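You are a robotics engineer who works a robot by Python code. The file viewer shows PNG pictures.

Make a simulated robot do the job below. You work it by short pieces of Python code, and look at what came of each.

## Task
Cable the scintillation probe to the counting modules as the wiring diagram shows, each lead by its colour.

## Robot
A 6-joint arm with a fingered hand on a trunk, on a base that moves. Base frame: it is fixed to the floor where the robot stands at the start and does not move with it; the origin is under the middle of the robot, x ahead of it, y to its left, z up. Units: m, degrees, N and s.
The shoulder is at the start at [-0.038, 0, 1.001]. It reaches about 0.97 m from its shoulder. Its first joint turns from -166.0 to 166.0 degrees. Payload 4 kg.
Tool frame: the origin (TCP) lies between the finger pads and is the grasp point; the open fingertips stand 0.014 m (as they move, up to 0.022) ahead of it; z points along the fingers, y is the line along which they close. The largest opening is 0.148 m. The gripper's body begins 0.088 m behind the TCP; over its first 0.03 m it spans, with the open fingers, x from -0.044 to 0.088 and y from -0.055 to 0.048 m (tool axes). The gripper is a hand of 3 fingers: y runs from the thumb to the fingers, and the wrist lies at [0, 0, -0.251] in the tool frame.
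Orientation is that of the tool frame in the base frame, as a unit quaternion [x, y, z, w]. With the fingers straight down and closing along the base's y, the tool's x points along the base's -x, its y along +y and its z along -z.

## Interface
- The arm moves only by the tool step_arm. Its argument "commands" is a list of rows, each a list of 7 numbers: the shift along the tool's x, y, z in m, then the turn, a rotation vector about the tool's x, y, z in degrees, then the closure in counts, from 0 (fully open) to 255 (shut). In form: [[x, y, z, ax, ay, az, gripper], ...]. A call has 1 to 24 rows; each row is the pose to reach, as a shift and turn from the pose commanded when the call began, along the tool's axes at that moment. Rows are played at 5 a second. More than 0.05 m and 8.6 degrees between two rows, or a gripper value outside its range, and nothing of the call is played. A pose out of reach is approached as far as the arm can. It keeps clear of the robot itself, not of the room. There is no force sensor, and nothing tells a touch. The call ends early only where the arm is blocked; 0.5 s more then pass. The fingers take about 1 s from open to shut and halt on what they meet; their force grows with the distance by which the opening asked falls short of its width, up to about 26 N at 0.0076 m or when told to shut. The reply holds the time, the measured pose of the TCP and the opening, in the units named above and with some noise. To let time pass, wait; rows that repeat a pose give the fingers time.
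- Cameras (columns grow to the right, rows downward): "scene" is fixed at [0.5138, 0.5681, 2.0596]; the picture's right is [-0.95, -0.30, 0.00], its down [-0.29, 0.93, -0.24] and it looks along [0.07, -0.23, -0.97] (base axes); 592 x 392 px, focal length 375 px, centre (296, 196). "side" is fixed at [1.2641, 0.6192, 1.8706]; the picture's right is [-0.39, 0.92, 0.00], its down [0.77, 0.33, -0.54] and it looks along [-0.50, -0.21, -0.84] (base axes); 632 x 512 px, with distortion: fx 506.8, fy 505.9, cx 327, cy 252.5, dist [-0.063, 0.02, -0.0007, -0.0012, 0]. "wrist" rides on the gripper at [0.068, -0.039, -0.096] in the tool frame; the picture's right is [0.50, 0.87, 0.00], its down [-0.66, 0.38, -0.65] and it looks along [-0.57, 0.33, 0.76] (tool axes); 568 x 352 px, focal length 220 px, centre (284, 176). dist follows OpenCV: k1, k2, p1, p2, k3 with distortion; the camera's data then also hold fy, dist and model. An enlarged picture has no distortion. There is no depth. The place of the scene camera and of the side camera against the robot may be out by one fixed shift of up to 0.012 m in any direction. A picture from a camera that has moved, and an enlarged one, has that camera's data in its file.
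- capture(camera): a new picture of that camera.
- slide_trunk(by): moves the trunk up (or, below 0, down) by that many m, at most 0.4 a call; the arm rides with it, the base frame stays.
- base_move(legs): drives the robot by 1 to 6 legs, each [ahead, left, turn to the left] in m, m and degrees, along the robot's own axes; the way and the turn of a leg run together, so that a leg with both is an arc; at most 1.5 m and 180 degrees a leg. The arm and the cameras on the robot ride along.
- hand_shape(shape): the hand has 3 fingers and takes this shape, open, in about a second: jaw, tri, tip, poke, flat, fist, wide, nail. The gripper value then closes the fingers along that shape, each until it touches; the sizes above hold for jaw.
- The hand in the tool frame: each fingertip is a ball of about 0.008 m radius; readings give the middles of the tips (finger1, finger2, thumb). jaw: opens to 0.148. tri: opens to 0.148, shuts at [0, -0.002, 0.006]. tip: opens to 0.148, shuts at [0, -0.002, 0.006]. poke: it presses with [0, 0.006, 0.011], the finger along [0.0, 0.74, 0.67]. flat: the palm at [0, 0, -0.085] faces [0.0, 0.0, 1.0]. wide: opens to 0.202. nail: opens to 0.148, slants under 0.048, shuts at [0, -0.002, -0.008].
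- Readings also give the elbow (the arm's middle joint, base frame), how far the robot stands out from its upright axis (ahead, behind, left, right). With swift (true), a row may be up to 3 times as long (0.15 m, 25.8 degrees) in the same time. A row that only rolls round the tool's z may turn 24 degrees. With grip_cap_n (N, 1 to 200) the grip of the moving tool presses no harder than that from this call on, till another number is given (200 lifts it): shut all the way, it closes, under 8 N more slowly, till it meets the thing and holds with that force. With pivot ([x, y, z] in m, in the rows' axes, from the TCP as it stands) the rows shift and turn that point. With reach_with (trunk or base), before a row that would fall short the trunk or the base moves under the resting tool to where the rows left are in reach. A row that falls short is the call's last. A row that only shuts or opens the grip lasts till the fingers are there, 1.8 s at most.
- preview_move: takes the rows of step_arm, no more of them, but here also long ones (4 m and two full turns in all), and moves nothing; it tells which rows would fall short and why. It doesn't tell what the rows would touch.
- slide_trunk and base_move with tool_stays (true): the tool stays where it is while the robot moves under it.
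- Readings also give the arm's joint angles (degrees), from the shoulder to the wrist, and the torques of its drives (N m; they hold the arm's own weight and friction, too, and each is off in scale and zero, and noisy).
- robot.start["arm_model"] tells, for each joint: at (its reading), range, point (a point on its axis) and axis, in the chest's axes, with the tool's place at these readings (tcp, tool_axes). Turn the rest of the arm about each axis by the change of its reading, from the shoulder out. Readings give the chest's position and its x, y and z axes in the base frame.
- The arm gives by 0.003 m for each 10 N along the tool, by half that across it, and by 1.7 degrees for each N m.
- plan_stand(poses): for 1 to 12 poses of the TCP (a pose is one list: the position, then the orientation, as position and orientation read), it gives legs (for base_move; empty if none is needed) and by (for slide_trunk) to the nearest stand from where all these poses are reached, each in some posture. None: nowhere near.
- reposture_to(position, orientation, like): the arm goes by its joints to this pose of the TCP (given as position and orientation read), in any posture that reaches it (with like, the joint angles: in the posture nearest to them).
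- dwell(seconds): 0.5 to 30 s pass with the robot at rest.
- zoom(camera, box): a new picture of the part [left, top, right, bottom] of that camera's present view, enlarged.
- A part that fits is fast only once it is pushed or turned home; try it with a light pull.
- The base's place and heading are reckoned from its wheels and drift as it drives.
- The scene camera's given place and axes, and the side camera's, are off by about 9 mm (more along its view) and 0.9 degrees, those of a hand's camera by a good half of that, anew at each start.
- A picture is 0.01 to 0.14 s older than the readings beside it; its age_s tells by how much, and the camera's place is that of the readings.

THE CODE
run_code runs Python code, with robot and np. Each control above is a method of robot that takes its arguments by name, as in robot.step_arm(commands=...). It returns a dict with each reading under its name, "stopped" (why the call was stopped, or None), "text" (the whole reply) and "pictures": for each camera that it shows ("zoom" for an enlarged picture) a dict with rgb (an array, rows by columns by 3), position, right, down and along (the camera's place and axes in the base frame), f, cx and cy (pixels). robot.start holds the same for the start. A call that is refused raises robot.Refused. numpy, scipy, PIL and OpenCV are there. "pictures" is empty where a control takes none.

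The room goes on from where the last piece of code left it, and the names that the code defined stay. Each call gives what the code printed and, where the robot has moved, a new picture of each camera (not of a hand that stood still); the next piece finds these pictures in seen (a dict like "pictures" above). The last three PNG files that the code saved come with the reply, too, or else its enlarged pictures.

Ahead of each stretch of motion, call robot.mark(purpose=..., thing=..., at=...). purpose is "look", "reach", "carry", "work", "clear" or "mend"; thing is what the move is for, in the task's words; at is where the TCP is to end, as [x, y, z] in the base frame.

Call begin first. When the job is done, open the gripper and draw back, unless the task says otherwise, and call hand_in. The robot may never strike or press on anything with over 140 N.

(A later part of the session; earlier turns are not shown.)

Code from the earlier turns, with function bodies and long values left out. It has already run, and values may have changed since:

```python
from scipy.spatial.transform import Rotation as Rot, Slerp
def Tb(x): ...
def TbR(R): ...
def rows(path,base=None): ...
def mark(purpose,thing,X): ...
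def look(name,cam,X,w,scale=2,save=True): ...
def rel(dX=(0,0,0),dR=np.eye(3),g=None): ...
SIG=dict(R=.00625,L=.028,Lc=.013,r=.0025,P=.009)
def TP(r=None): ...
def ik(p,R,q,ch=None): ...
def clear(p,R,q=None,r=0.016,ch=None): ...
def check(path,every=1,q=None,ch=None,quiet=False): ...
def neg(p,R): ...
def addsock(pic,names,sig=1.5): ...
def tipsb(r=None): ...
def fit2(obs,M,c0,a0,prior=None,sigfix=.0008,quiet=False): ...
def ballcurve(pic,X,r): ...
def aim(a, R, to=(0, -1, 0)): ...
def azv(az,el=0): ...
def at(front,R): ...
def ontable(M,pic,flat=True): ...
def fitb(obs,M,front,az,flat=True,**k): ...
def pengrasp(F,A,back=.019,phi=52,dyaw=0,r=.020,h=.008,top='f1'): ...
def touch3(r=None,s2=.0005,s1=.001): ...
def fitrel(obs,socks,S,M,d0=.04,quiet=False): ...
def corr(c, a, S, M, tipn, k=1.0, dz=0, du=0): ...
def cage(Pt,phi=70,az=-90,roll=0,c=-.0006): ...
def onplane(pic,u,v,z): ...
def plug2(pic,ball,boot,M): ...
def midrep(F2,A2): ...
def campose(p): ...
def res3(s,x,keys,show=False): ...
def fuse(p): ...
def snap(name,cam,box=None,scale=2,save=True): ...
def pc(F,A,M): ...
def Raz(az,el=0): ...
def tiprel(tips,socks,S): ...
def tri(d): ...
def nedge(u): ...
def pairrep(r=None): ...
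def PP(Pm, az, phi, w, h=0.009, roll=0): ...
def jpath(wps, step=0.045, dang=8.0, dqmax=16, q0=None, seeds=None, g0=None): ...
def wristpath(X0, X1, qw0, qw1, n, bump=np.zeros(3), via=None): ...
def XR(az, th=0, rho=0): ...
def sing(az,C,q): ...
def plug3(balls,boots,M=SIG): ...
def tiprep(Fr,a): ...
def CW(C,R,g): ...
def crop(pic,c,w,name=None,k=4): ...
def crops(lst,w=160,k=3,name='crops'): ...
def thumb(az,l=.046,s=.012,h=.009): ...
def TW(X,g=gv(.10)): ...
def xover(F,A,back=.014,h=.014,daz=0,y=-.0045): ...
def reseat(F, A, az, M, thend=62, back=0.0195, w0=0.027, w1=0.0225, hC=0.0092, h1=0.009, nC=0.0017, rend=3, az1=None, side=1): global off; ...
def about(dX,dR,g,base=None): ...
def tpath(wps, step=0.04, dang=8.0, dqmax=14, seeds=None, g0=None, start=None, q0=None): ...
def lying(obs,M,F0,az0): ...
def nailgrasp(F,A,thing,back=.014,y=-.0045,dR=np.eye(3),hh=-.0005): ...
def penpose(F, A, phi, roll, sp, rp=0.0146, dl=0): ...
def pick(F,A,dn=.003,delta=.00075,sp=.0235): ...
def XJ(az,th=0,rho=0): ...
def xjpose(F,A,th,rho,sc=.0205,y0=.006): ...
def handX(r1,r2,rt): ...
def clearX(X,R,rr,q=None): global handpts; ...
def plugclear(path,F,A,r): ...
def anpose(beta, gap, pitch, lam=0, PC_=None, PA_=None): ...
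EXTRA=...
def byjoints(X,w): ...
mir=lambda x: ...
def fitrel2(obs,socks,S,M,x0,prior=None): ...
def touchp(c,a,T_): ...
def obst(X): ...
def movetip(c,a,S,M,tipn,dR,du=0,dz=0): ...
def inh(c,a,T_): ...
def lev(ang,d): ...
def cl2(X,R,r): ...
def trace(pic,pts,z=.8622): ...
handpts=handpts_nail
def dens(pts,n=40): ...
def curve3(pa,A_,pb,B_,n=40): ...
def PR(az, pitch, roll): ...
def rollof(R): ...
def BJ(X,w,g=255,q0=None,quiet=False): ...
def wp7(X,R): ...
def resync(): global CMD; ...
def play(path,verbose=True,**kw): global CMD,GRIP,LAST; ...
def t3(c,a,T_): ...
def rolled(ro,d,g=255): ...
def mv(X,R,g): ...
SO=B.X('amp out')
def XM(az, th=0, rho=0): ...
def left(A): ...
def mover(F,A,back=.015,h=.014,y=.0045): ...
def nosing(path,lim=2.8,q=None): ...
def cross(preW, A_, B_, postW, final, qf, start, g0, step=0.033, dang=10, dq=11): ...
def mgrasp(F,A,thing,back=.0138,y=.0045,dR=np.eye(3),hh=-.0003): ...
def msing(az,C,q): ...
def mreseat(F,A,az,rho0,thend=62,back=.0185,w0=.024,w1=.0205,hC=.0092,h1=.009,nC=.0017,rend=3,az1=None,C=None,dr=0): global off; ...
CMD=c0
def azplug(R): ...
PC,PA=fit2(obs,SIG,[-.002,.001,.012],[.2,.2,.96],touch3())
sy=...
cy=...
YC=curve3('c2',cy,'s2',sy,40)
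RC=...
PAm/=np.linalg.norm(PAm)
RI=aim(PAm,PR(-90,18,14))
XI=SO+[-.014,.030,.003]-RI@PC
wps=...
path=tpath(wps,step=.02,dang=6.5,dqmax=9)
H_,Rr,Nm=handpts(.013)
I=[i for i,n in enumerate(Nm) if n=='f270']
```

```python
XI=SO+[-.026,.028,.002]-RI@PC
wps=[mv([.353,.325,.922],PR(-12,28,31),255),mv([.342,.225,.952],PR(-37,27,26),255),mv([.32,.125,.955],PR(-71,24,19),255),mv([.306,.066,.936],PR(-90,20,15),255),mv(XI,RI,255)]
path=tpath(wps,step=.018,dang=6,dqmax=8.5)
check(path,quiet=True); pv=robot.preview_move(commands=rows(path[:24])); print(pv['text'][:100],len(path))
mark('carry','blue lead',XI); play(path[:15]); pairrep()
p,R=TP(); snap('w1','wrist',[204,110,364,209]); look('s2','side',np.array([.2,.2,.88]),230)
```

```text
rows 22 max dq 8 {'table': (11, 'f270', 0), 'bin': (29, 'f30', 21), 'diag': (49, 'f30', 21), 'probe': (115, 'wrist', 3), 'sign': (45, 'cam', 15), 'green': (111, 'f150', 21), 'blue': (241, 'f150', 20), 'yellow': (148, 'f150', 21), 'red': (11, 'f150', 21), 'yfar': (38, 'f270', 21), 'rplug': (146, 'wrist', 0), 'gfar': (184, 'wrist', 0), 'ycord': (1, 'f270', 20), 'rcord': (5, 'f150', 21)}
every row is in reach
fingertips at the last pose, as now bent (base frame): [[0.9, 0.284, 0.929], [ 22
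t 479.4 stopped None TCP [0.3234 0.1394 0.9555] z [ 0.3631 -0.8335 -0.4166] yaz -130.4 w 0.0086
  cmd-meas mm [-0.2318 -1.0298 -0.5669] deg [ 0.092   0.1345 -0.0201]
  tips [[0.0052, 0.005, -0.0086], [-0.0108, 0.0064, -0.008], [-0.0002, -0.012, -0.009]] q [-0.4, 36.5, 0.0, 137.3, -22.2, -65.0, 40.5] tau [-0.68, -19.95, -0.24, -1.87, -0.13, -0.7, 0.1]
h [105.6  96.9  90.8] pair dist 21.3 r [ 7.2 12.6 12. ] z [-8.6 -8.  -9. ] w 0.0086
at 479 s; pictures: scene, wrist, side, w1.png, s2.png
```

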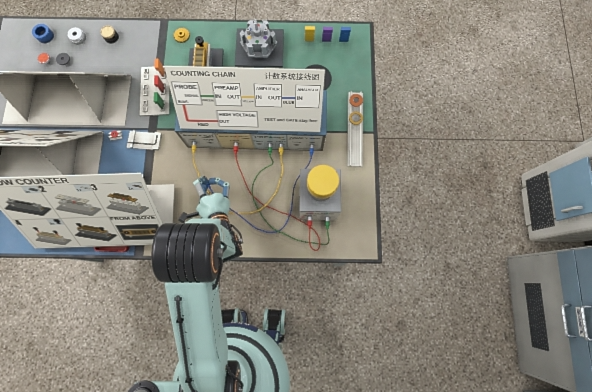

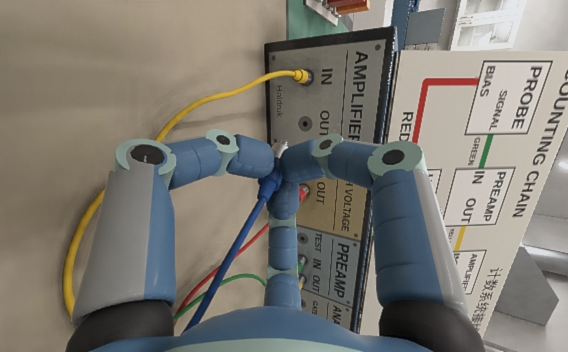

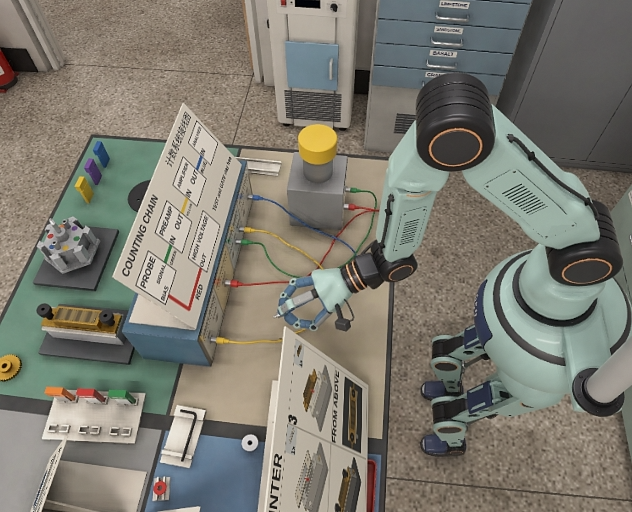

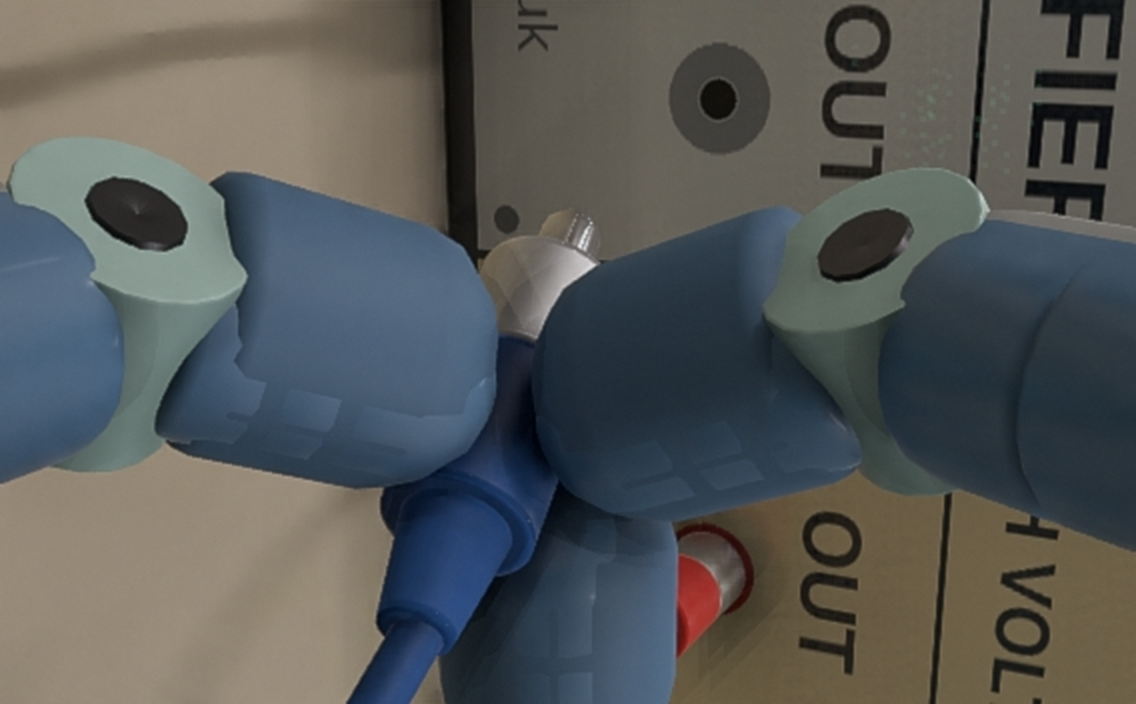

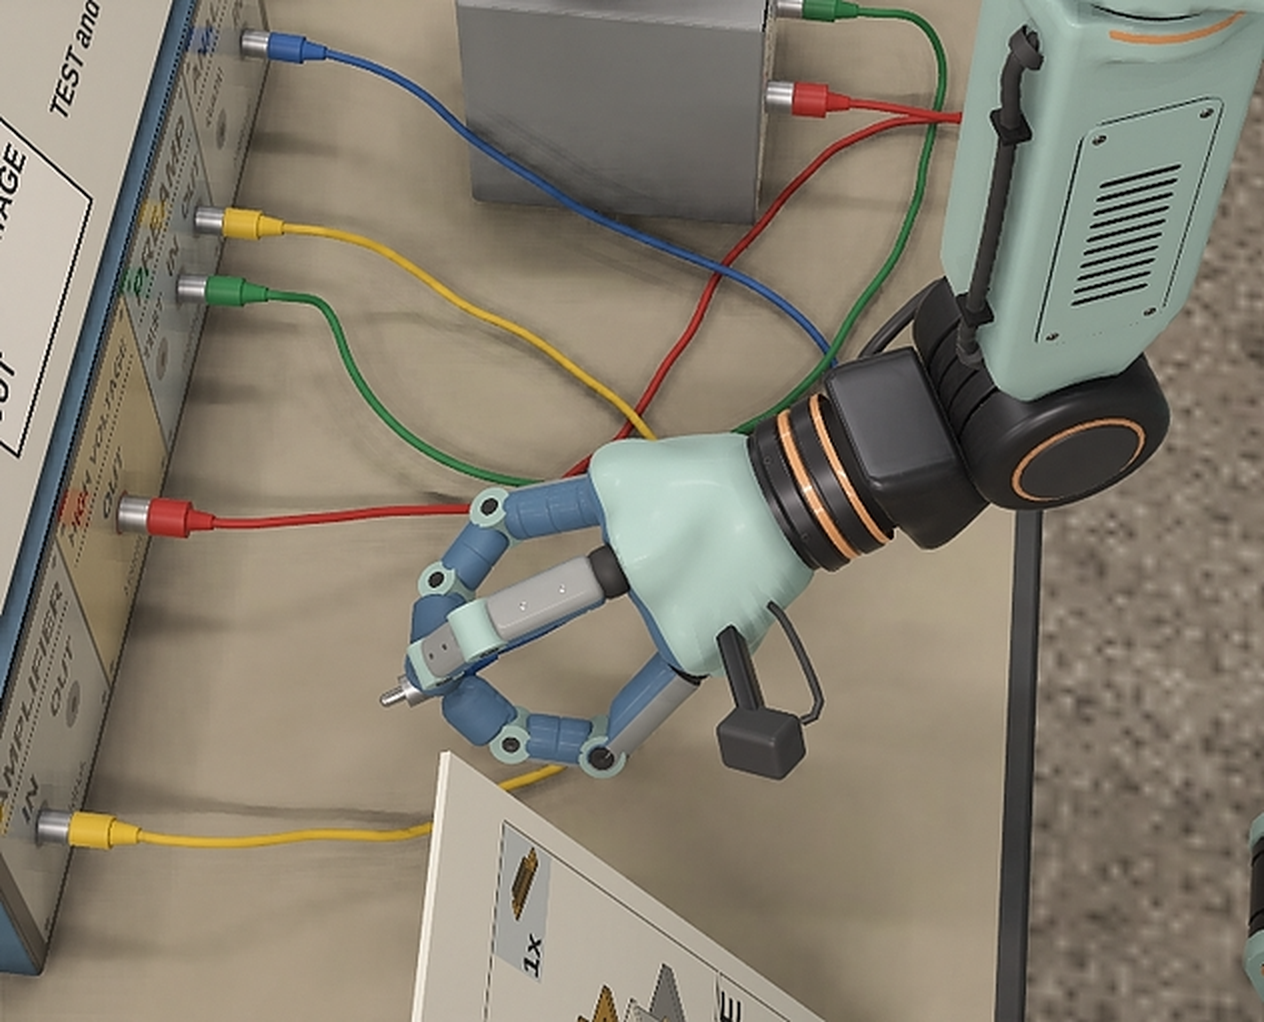

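```python
play(path[15:]); pairrep()
snap('wb','wrist',[214,86,374,185]); look('sb','side',SO+[-.005,.035,0],80); look('ca','scene',SO+[-.005,.035,0],70)
```

```text
t 481.2 stopped None TCP [0.3038 0.039  0.9182] z [-0.072  -0.9514 -0.2993] yaz -168.2 w 0.0087
  cmd-meas mm [ 1.3639  0.0587 -0.0239] deg [ 0.1476  0.0075 -0.0446]
  tips [[0.0052, 0.005, -0.0086], [-0.0108, 0.0064, -0.008], [-0.0002, -0.012, -0.009]] q [-12.6, 50.0, 0.0, 118.5, 18.9, -67.4, 42.8] tau [-0.95, -24.02, -0.23, -2.52, -0.04, -0.82, 0.09]
h [67.7 57.4 52.8] pair dist 21.3 r [ 7.2 12.6 12. ] z [-8.6 -8.  -9. ] w 0.0087
at 481 s; pictures: scene, wrist, side, wb.png, sb.png, ca.png
```

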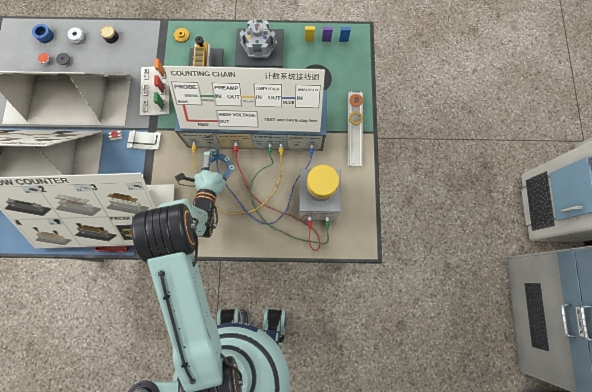

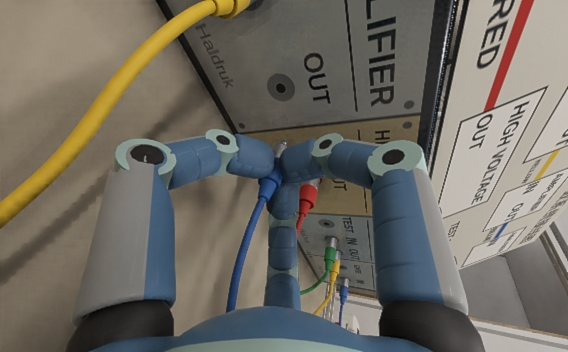

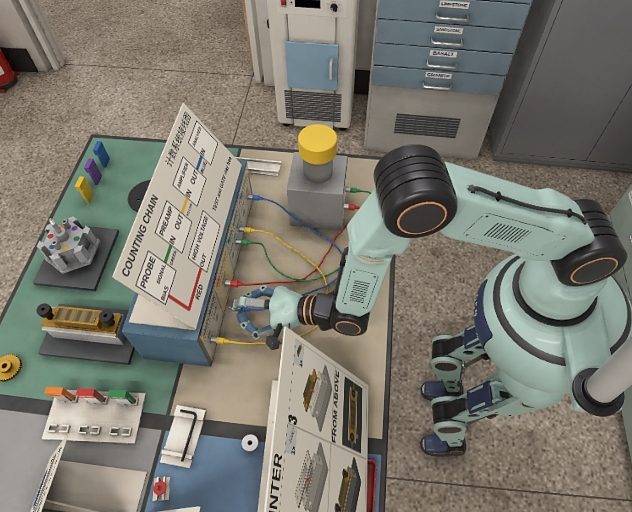

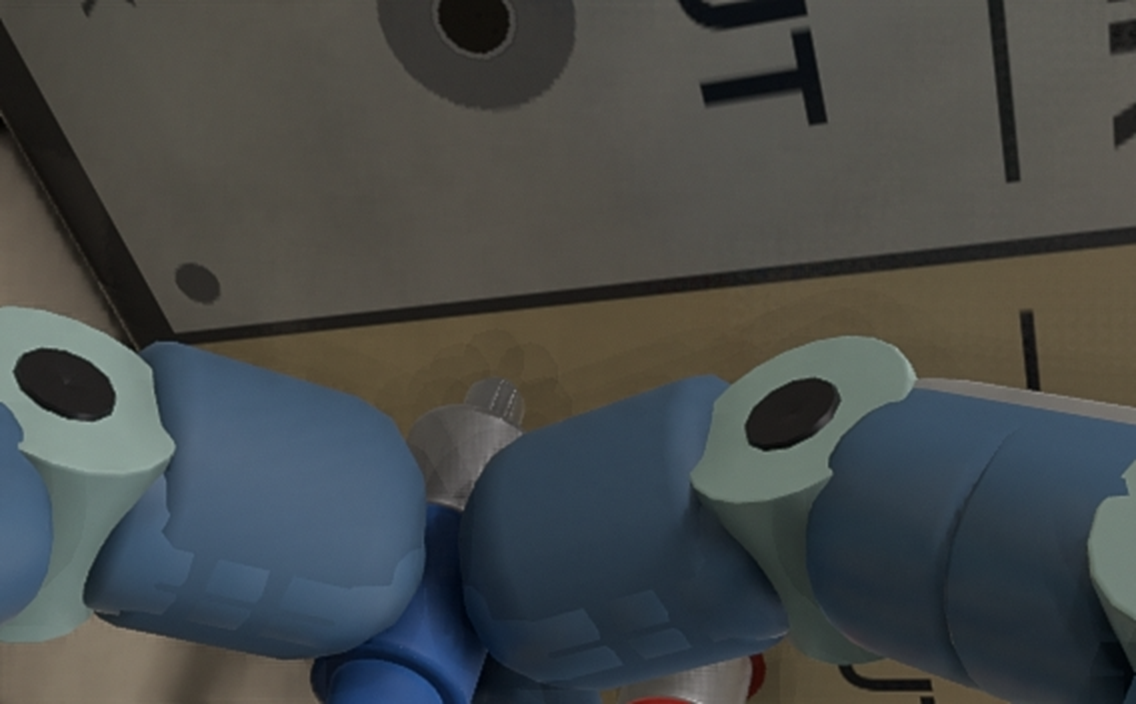

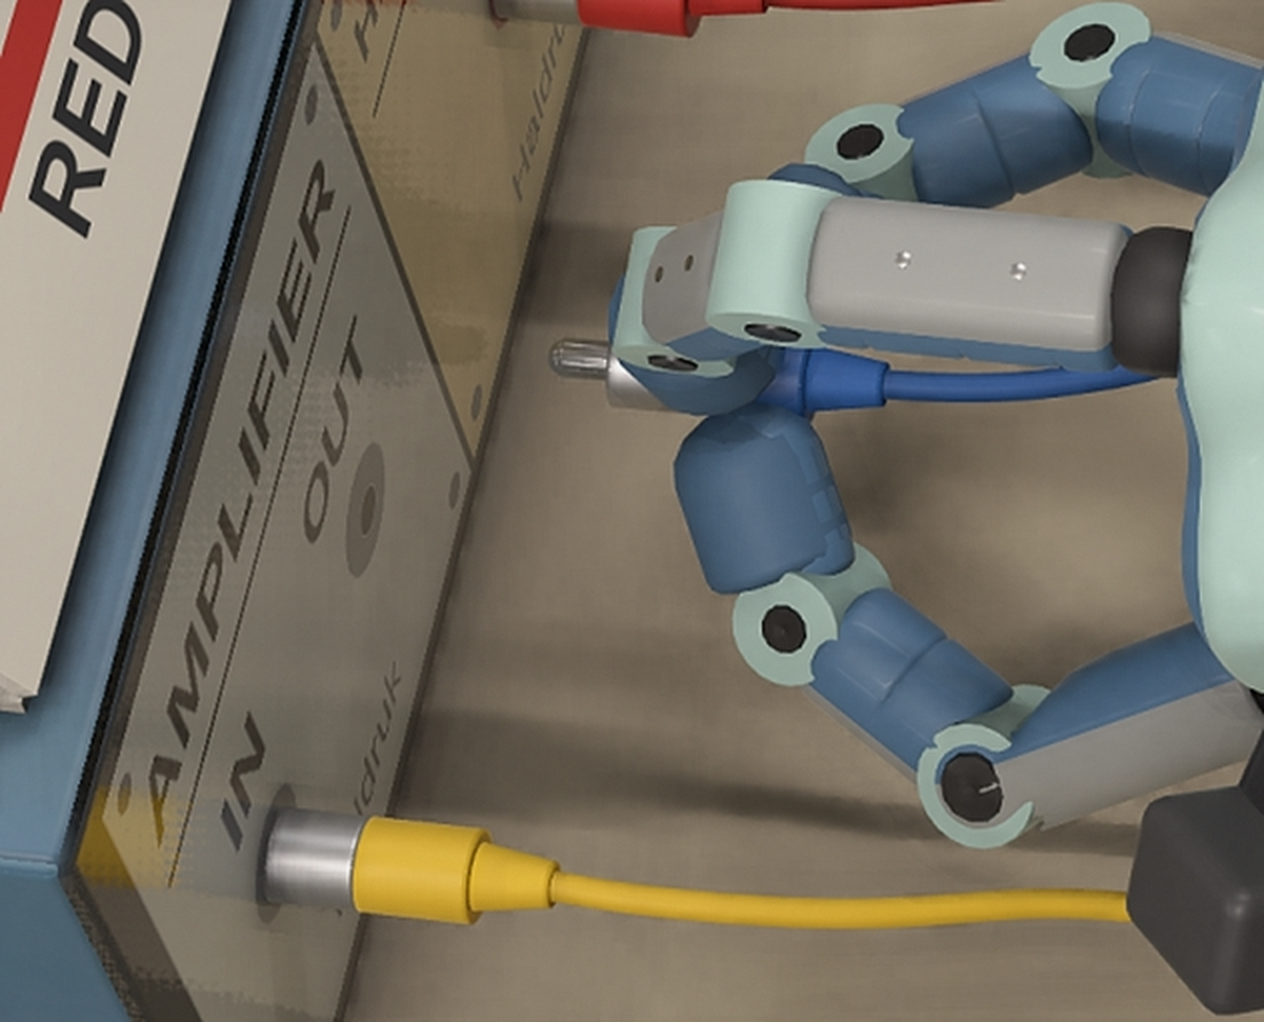

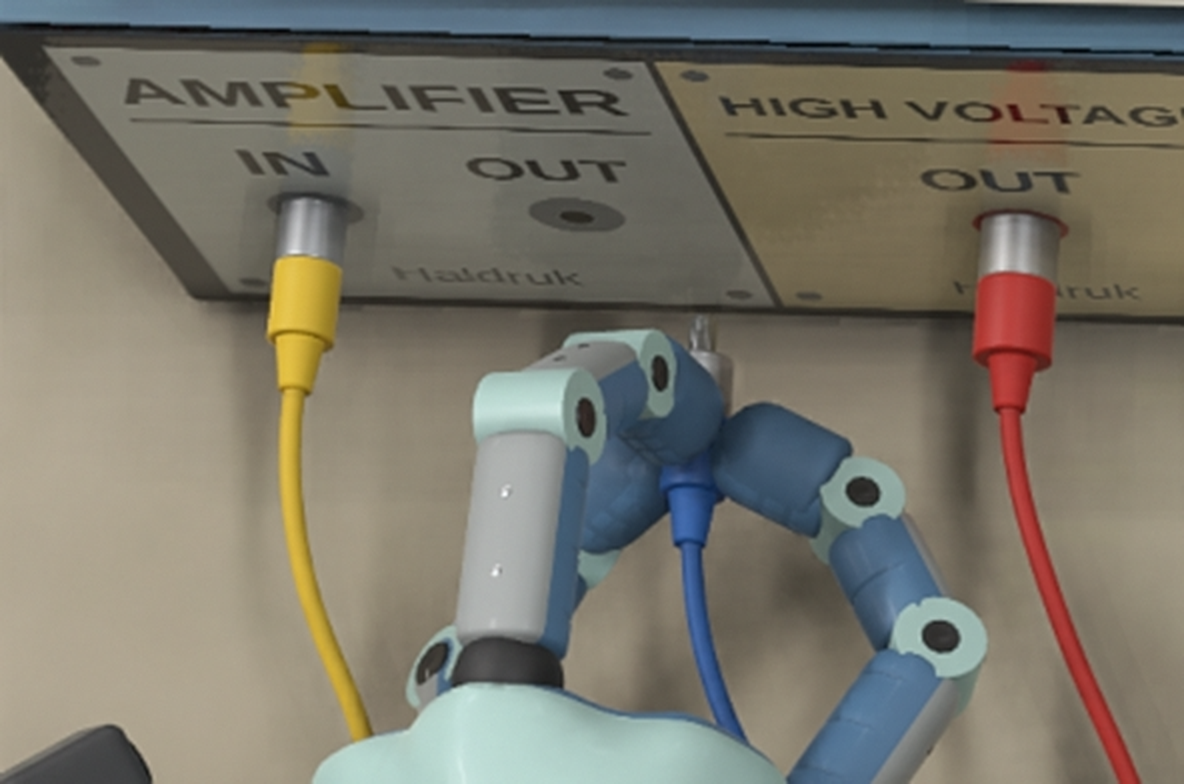

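```python
obs=[('wb','ball',494,407),('wb','col',443,505),('wb','rear',398,646),('wb','front',457,405),('wb','body',313,675),('wb','body',480,676),
('sb','ball',569,358),('sb','front',609,372),('sb','rear',806,380),('sb','boot',886,384),('sb','body',630,406),
('ca','ball',703,326),('ca','front',708,351),('ca','rear',690,485),('ca','boot',691,541),('ca','body',733,375)]
socks={'wb':(SO,(474,18)),'sb':(SO,(367,511)),'ca':(SO,(577,217))}
c,a,PC,PA=fitrel2(obs,socks,SO,SIG,[-.026,.028,.002,-90,0],t3)
wp=corr(c,a,SO,SIG,.004); print(wp[0],rollof(wp[1])); check([wp])
```

```text
rel front [-25.8  28.3  -0.1] tip [-25.7  19.5  -0.3] az -89.0 el -1.1 sd [0.1 0.1 0.2 0.3 0.5] offs {'wb': array([ 0.8, -0. , -0.7]), 'sb': array([ 0.4,  0. , -0.2]), 'ca': array([0.2, 0.1, 0. ])}
 res [-1.3  0.6  0.7 -0.3  2.5 -1.4 -0.6 -1.3  0.1  0.3 -0.1 -2.5 -1.6 -0.2  0.2  0.1 -1.6 -0.2  1.8 -0.7 -1.3 -0.8  0.5  3.  -0.9 -0.7  1.3 -0.5 -2.6]
 tool [ 0.3 -1.3 12.6] [0.266 0.127 0.955] to z 17.2
   f1 along -18.2 toward tips -13.1 lateral 3.6;   f2 along -21.7 toward tips 0.3 lateral 11.7;   th along -22.2 toward tips -1.5 lateral -9.5;
[0.3312 0.0236 0.9181] (np.float64(-95.36070011805485), np.float64(16.49388777427764), np.float64(13.868789763762223))
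0 [0.331 0.024 0.918] [-16.  51. 114.  24. -66.  41.] dq 5 
rows 1 max dq 5 {'table': (19, 'f270', 0), 'bin': (14, 'f30', 0), 'diag': (37, 'f30', 0), 'probe': (237, 'f150', 0), 'sign': (24, 'wrist', 0), 'green': (133, 'f150', 0), 'blue': (266, 'f150', 0), 'yellow': (170, 'f150', 0), 'red': (26, 'f150', 0), 'yfar': (11, 'f270', 0), 'rplug': (295, 'wrist', 0), 'gfar': (349, 'wrist', 0), 'ycord': (-8, 'f270', 0), 'rcord': (25, 'f150', 0)}
at 481 s; pictures: none, as the robot has not moved
```

```python
X0=Tb(CMD[0]); R0=TbR(CMD[1]); sl=Slerp([0,1],Rot.from_matrix([R0,wp[1]])); d=wp[0]-X0-[.0008,0,0]
path=[(X0+d*np.array([su,sn,sn]),sl(sn).as_matrix(),255) for su,sn in ((.15,.2),(.45,.5),(.75,.75),(.93,.92),(1,1))]
mark('carry','blue lead',path[-1][0]); play(path); pairrep()
snap('wb','wrist',[214,86,374,185]); look('sb','side',SO+[-.005,.035,0],80); look('ca','scene',SO+[-.005,.035,0],70)
```

```text
t 482.6 stopped None TCP [0.3314 0.0249 0.9187] z [-0.088  -0.9559 -0.2802] yaz -170.2 w 0.0082
  cmd-meas mm [-0.9337 -1.2872 -0.5999] deg [ 0.2219 -0.0146 -0.0994]
  tips [[0.0061, 0.0038, -0.0101], [-0.0108, 0.0064, -0.008], [0.0002, -0.0128, -0.0085]] q [-16.1, 51.5, 0.0, 114.2, 23.9, -66.1, 40.9] tau [-1.7, -23.69, -0.26, -3.0, -0.04, -0.73, 0.1]
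h [68.3 57.7 52.7] pair dist 22.1 r [ 7.2 12.6 12.8] z [-10.1  -8.   -8.5] w 0.0082
at 483 s; pictures: scene, wrist, side, wb.png, sb.png, ca.png
```

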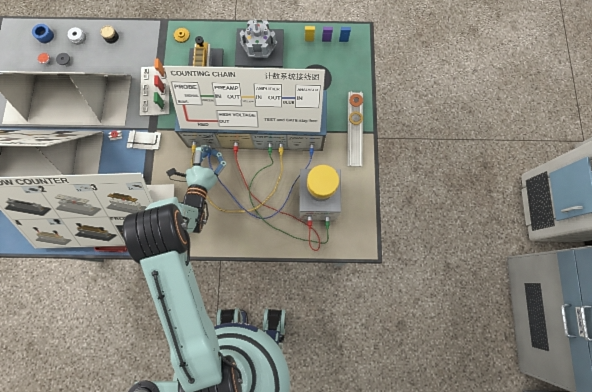

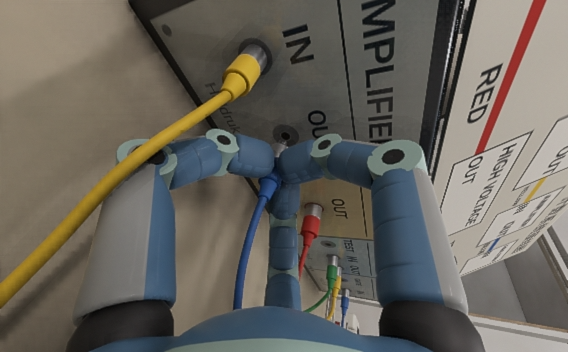

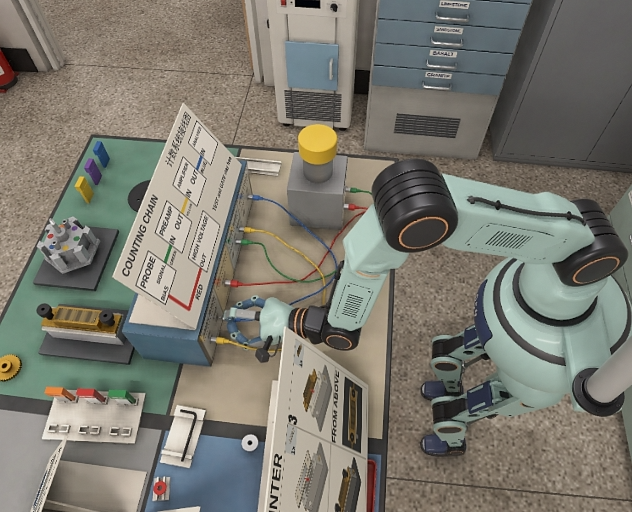

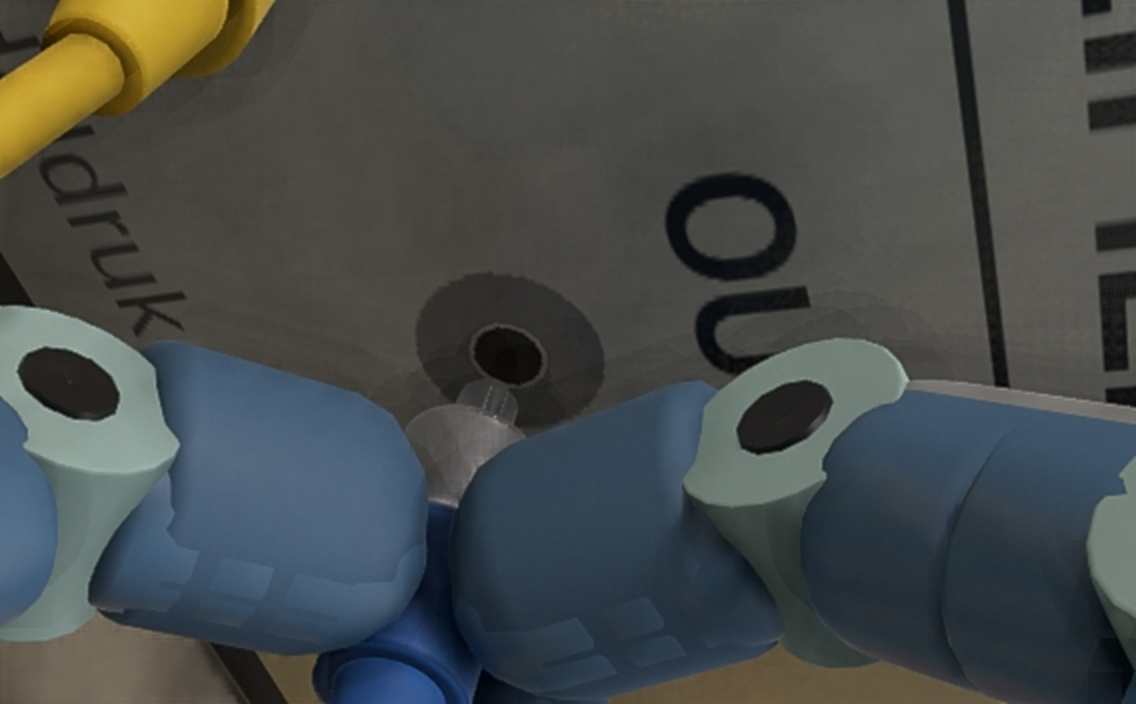

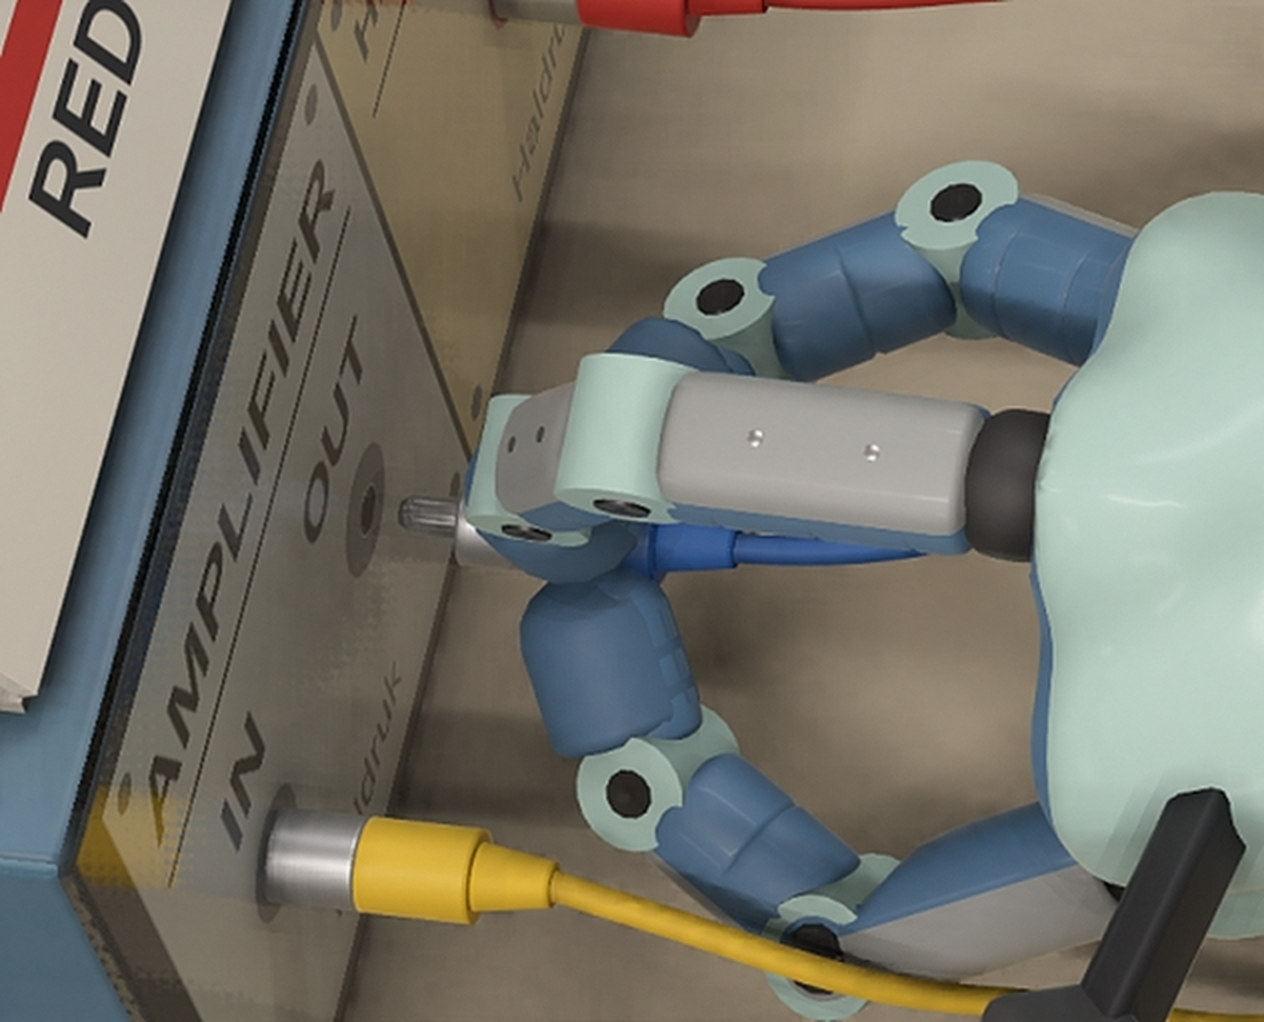

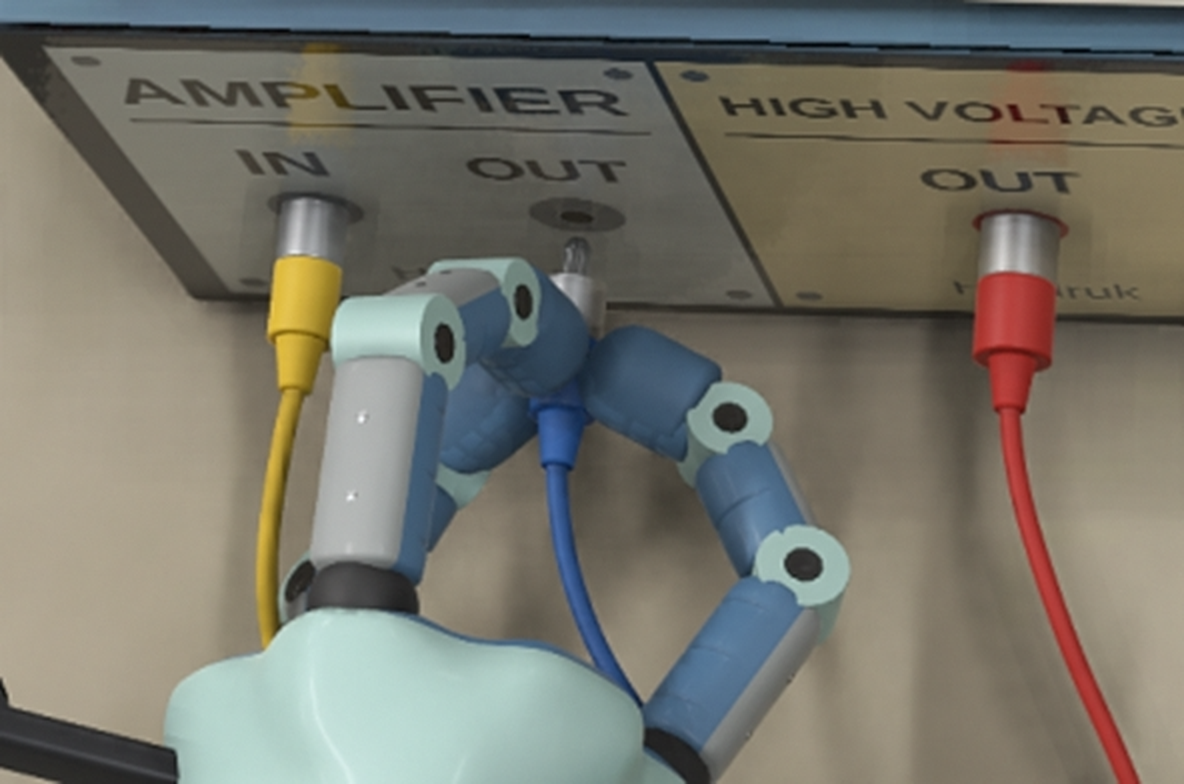

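```python
obs=[('wb','ball',487,407),('wb','col',442,504),('wb','rear',396,645),('wb','front',452,404),('wb','body',314,675),('wb','body',478,680),
('sb','ball',417,515),('sb','front',457,530),('sb','rear',653,545),('sb','boot',735,547),('sb','body',480,565),
('ca','ball',576,249),('ca','front',580,273),('ca','rear',558,405),('ca','boot',558,464),('ca','body',605,300)]
socks={'wb':(SO,(508,355)),'sb':(SO,(367,511)),'ca':(SO,(577,217))}
c,a,PC,PA=fitrel2(obs,socks,SO,SIG,[0,.013,0,-90,0],t3)
tiprel({'wb':(487,407),'sb':(417,515),'ca':(576,249)},{'wb':(508,355),'sb':(367,511),'ca':(577,217)},SO)
```

```text
rel front [-0.4 13.3 -0.1] tip [-0.4  4.5 -0.3] az -90.0 el -1.4 sd [0.1 0.1 0.2 0.3 0.4] offs {'wb': array([ 0.2,  0.3, -0.9]), 'sb': array([ 0.4,  0. , -0.2]), 'ca': array([0.2, 0.1, 0. ])}
 res [-0.9  0.4  0.5 -1.1  0.6 -1.7 -0.8 -1.1 -0.5  1.  -0.1 -2.3 -0.5 -1.1  1.4  0.2 -1.1 -0.5  1.8 -0.8 -0.9 -0.  -0.   2.  -0.7 -0.9  2.4 -1.  -1.1]
 tool [-0.9 -1.4 13.1] [0.248 0.112 0.962] to z 15.8
   f1 along -20.0 toward tips -14.5 lateral 1.9;   f2 along -21.9 toward tips -0.1 lateral 11.2;   th along -21.8 toward tips -2.3 lateral -10.8;
ball rel [-0.3  6.6 -0.4] sd [0.7 0.8 1.1]
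at 483 s; pictures: none, as the robot has not moved
```

```python
wp=corr(c,a,SO,SIG,.002,k=.7); X0=wp[0]
path=[wp]+[(X0+[0,-d,0],wp[1],255) for d in (.003,.007,.011,.015,.0185)]
mark('work','blue lead',path[-1][0]); play(path,grip_cap_n=18)
snap('wb','wrist',[214,86,374,185]); look('sb','side',SO+[-.005,.035,0],80); look('ca','scene',SO+[-.005,.035,0],70)
```

```text
t 484.1 stopped None TCP [0.3319 0.0109 0.9184] z [-0.0887 -0.9593 -0.2682] yaz -170.9 w 0.0076
  cmd-meas mm [-1.0352 -8.2188 -0.3143] deg [-0.008   0.0603 -0.0227]
  tips [[0.0052, 0.003, -0.0104], [-0.0108, 0.0064, -0.008], [0.0002, -0.0128, -0.0085]] q [-15.6, 52.7, 0.0, 111.0, 23.7, -65.0, 40.3] tau [0.06, -27.45, -0.52, -6.84, -0.89, -1.3, 0.06]
at 484 s; pictures: scene, wrist, side, wb.png, sb.png, ca.png
```

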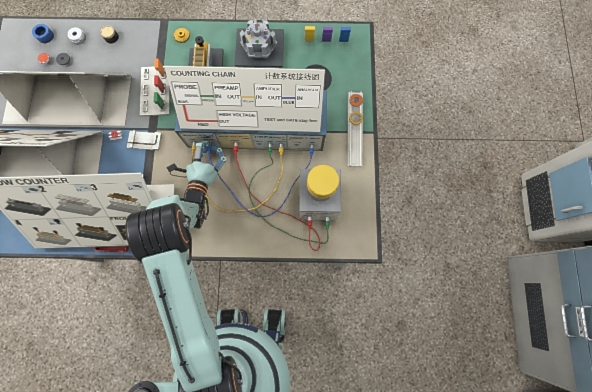

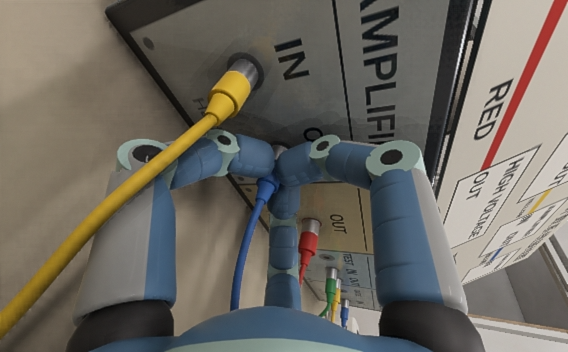

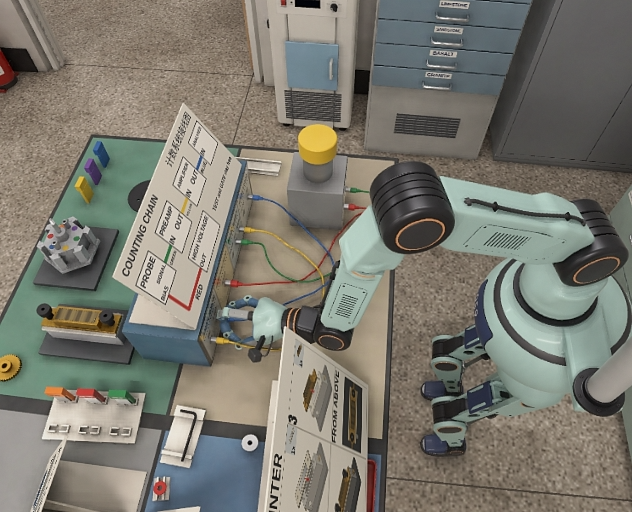

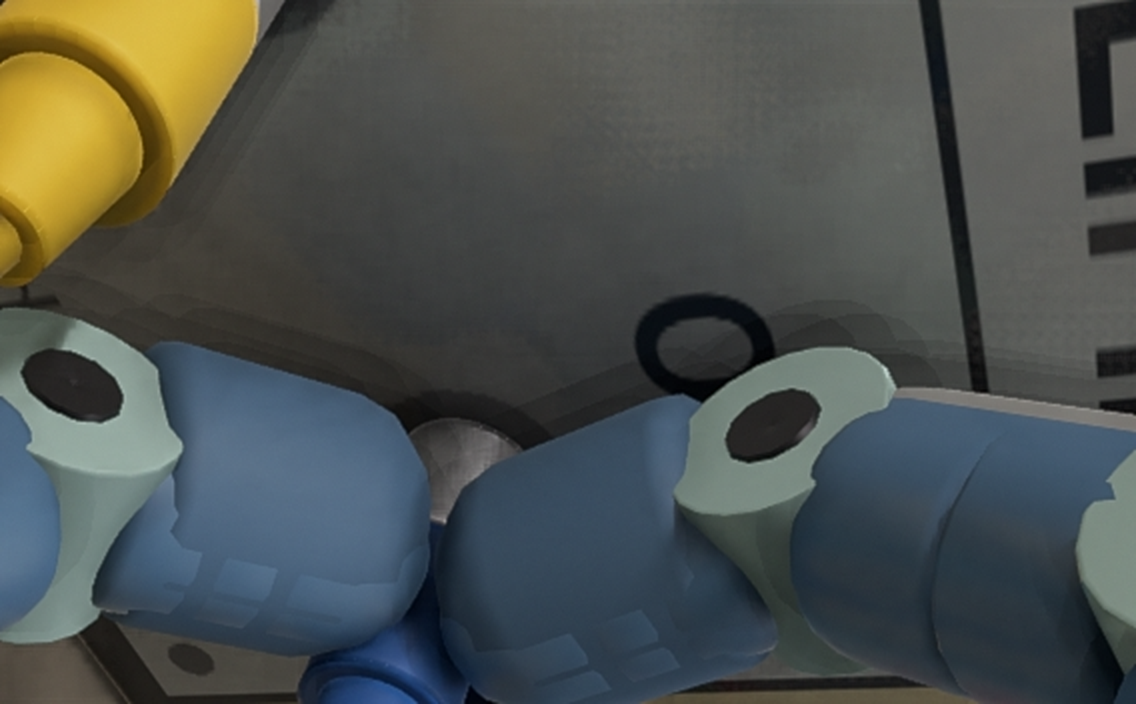

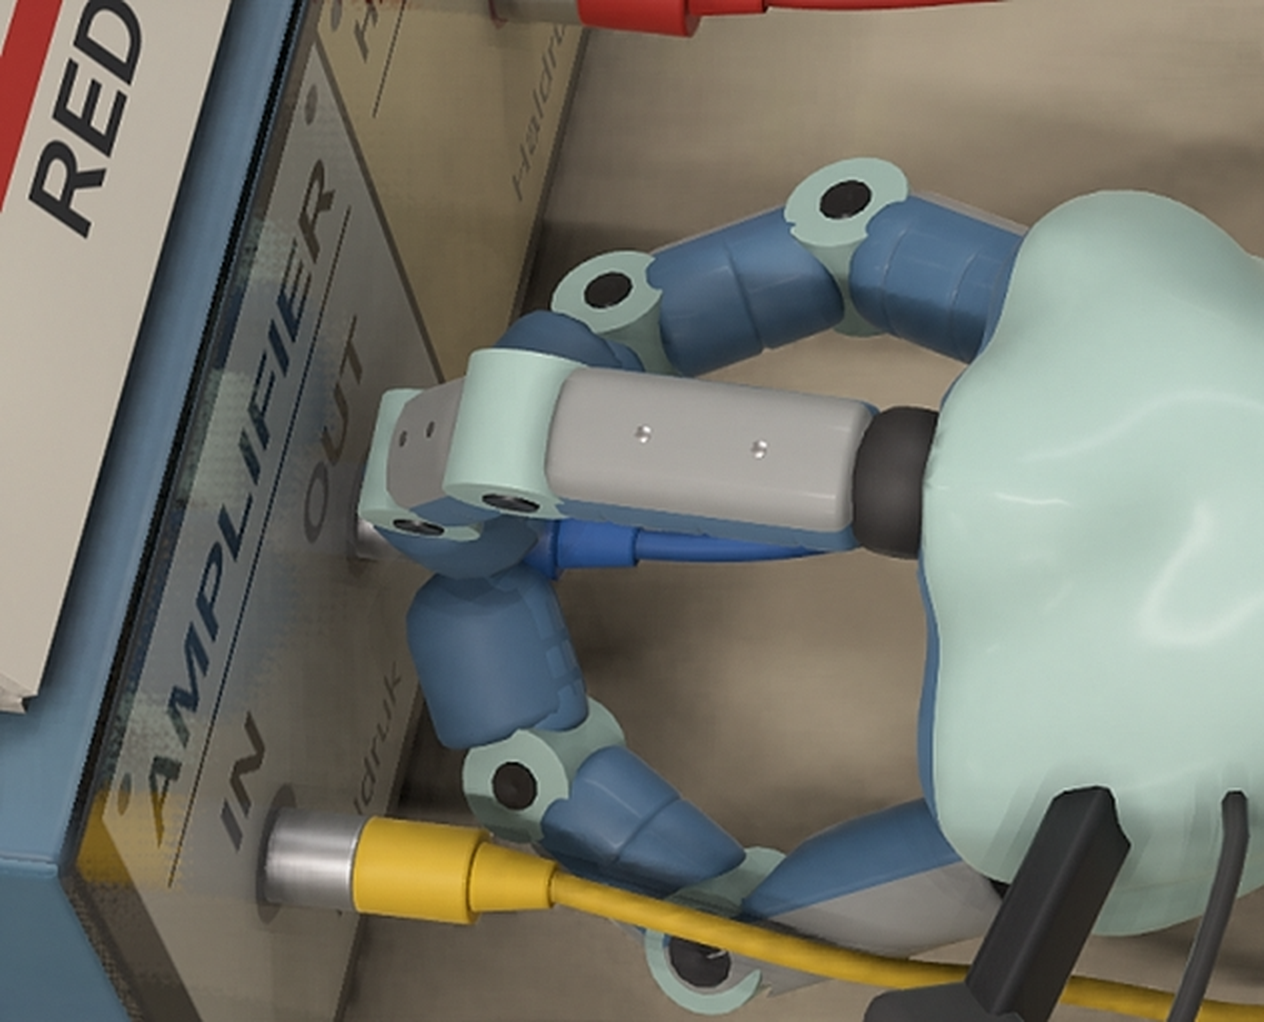

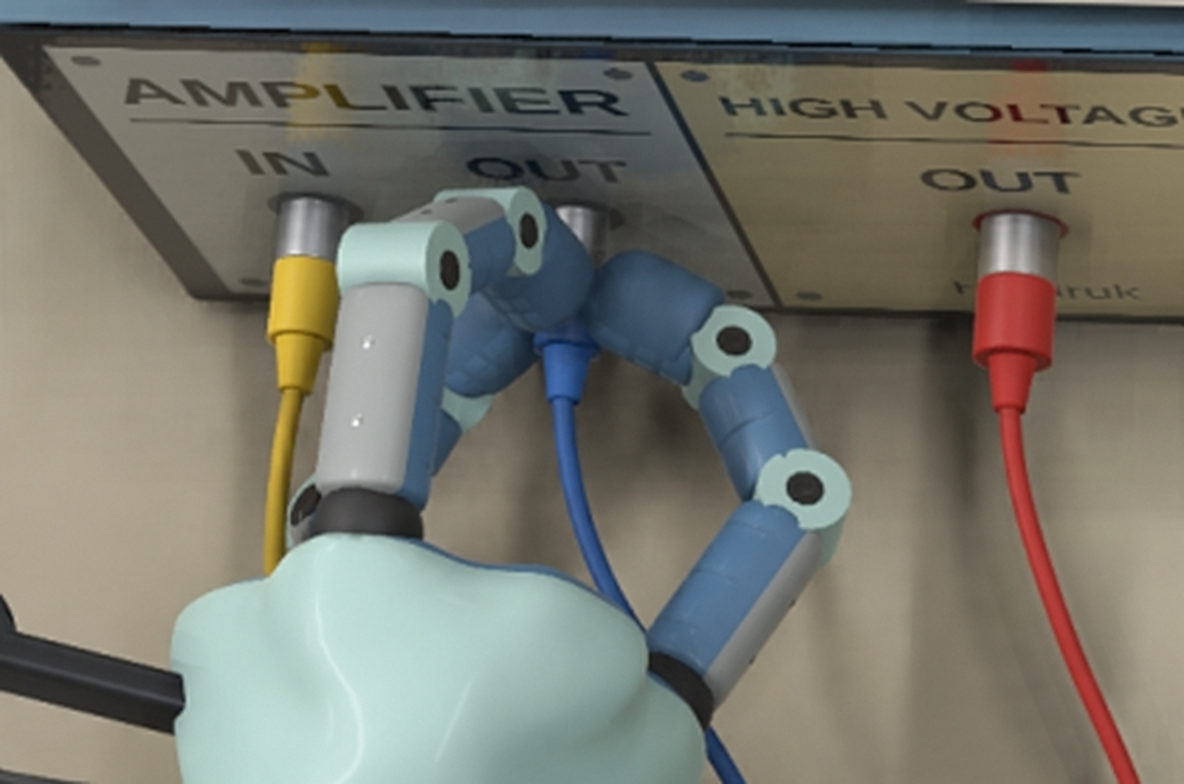

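```python
path=[rel((0,d,0)) for d in (.006,.0118)]
mark('work','blue lead',path[-1][0]); play(path)
look('sb','side',SO+[-.005,.035,0],80); look('ca','scene',SO+[-.005,.035,0],70)
```

```text
t 485.0 stopped None TCP [0.3307 0.0112 0.9191] z [-0.0883 -0.9611 -0.2617] yaz -171.3 w 0.0044
  cmd-meas mm [ 0.1398  3.3182 -1.0143] deg [ 0.3815  0.1358 -0.0227]
  tips [[0.0052, 0.003, -0.0102], [-0.0097, 0.0079, -0.0067], [-0.0001, -0.0136, -0.0072]] q [-15.7, 52.5, 0.0, 112.0, 23.5, -66.1, 40.7] tau [-2.35, -22.01, -0.36, -1.49, 0.1, -0.43, 0.04]
at 485 s; pictures: scene, wrist, side, sb.png, ca.png
```

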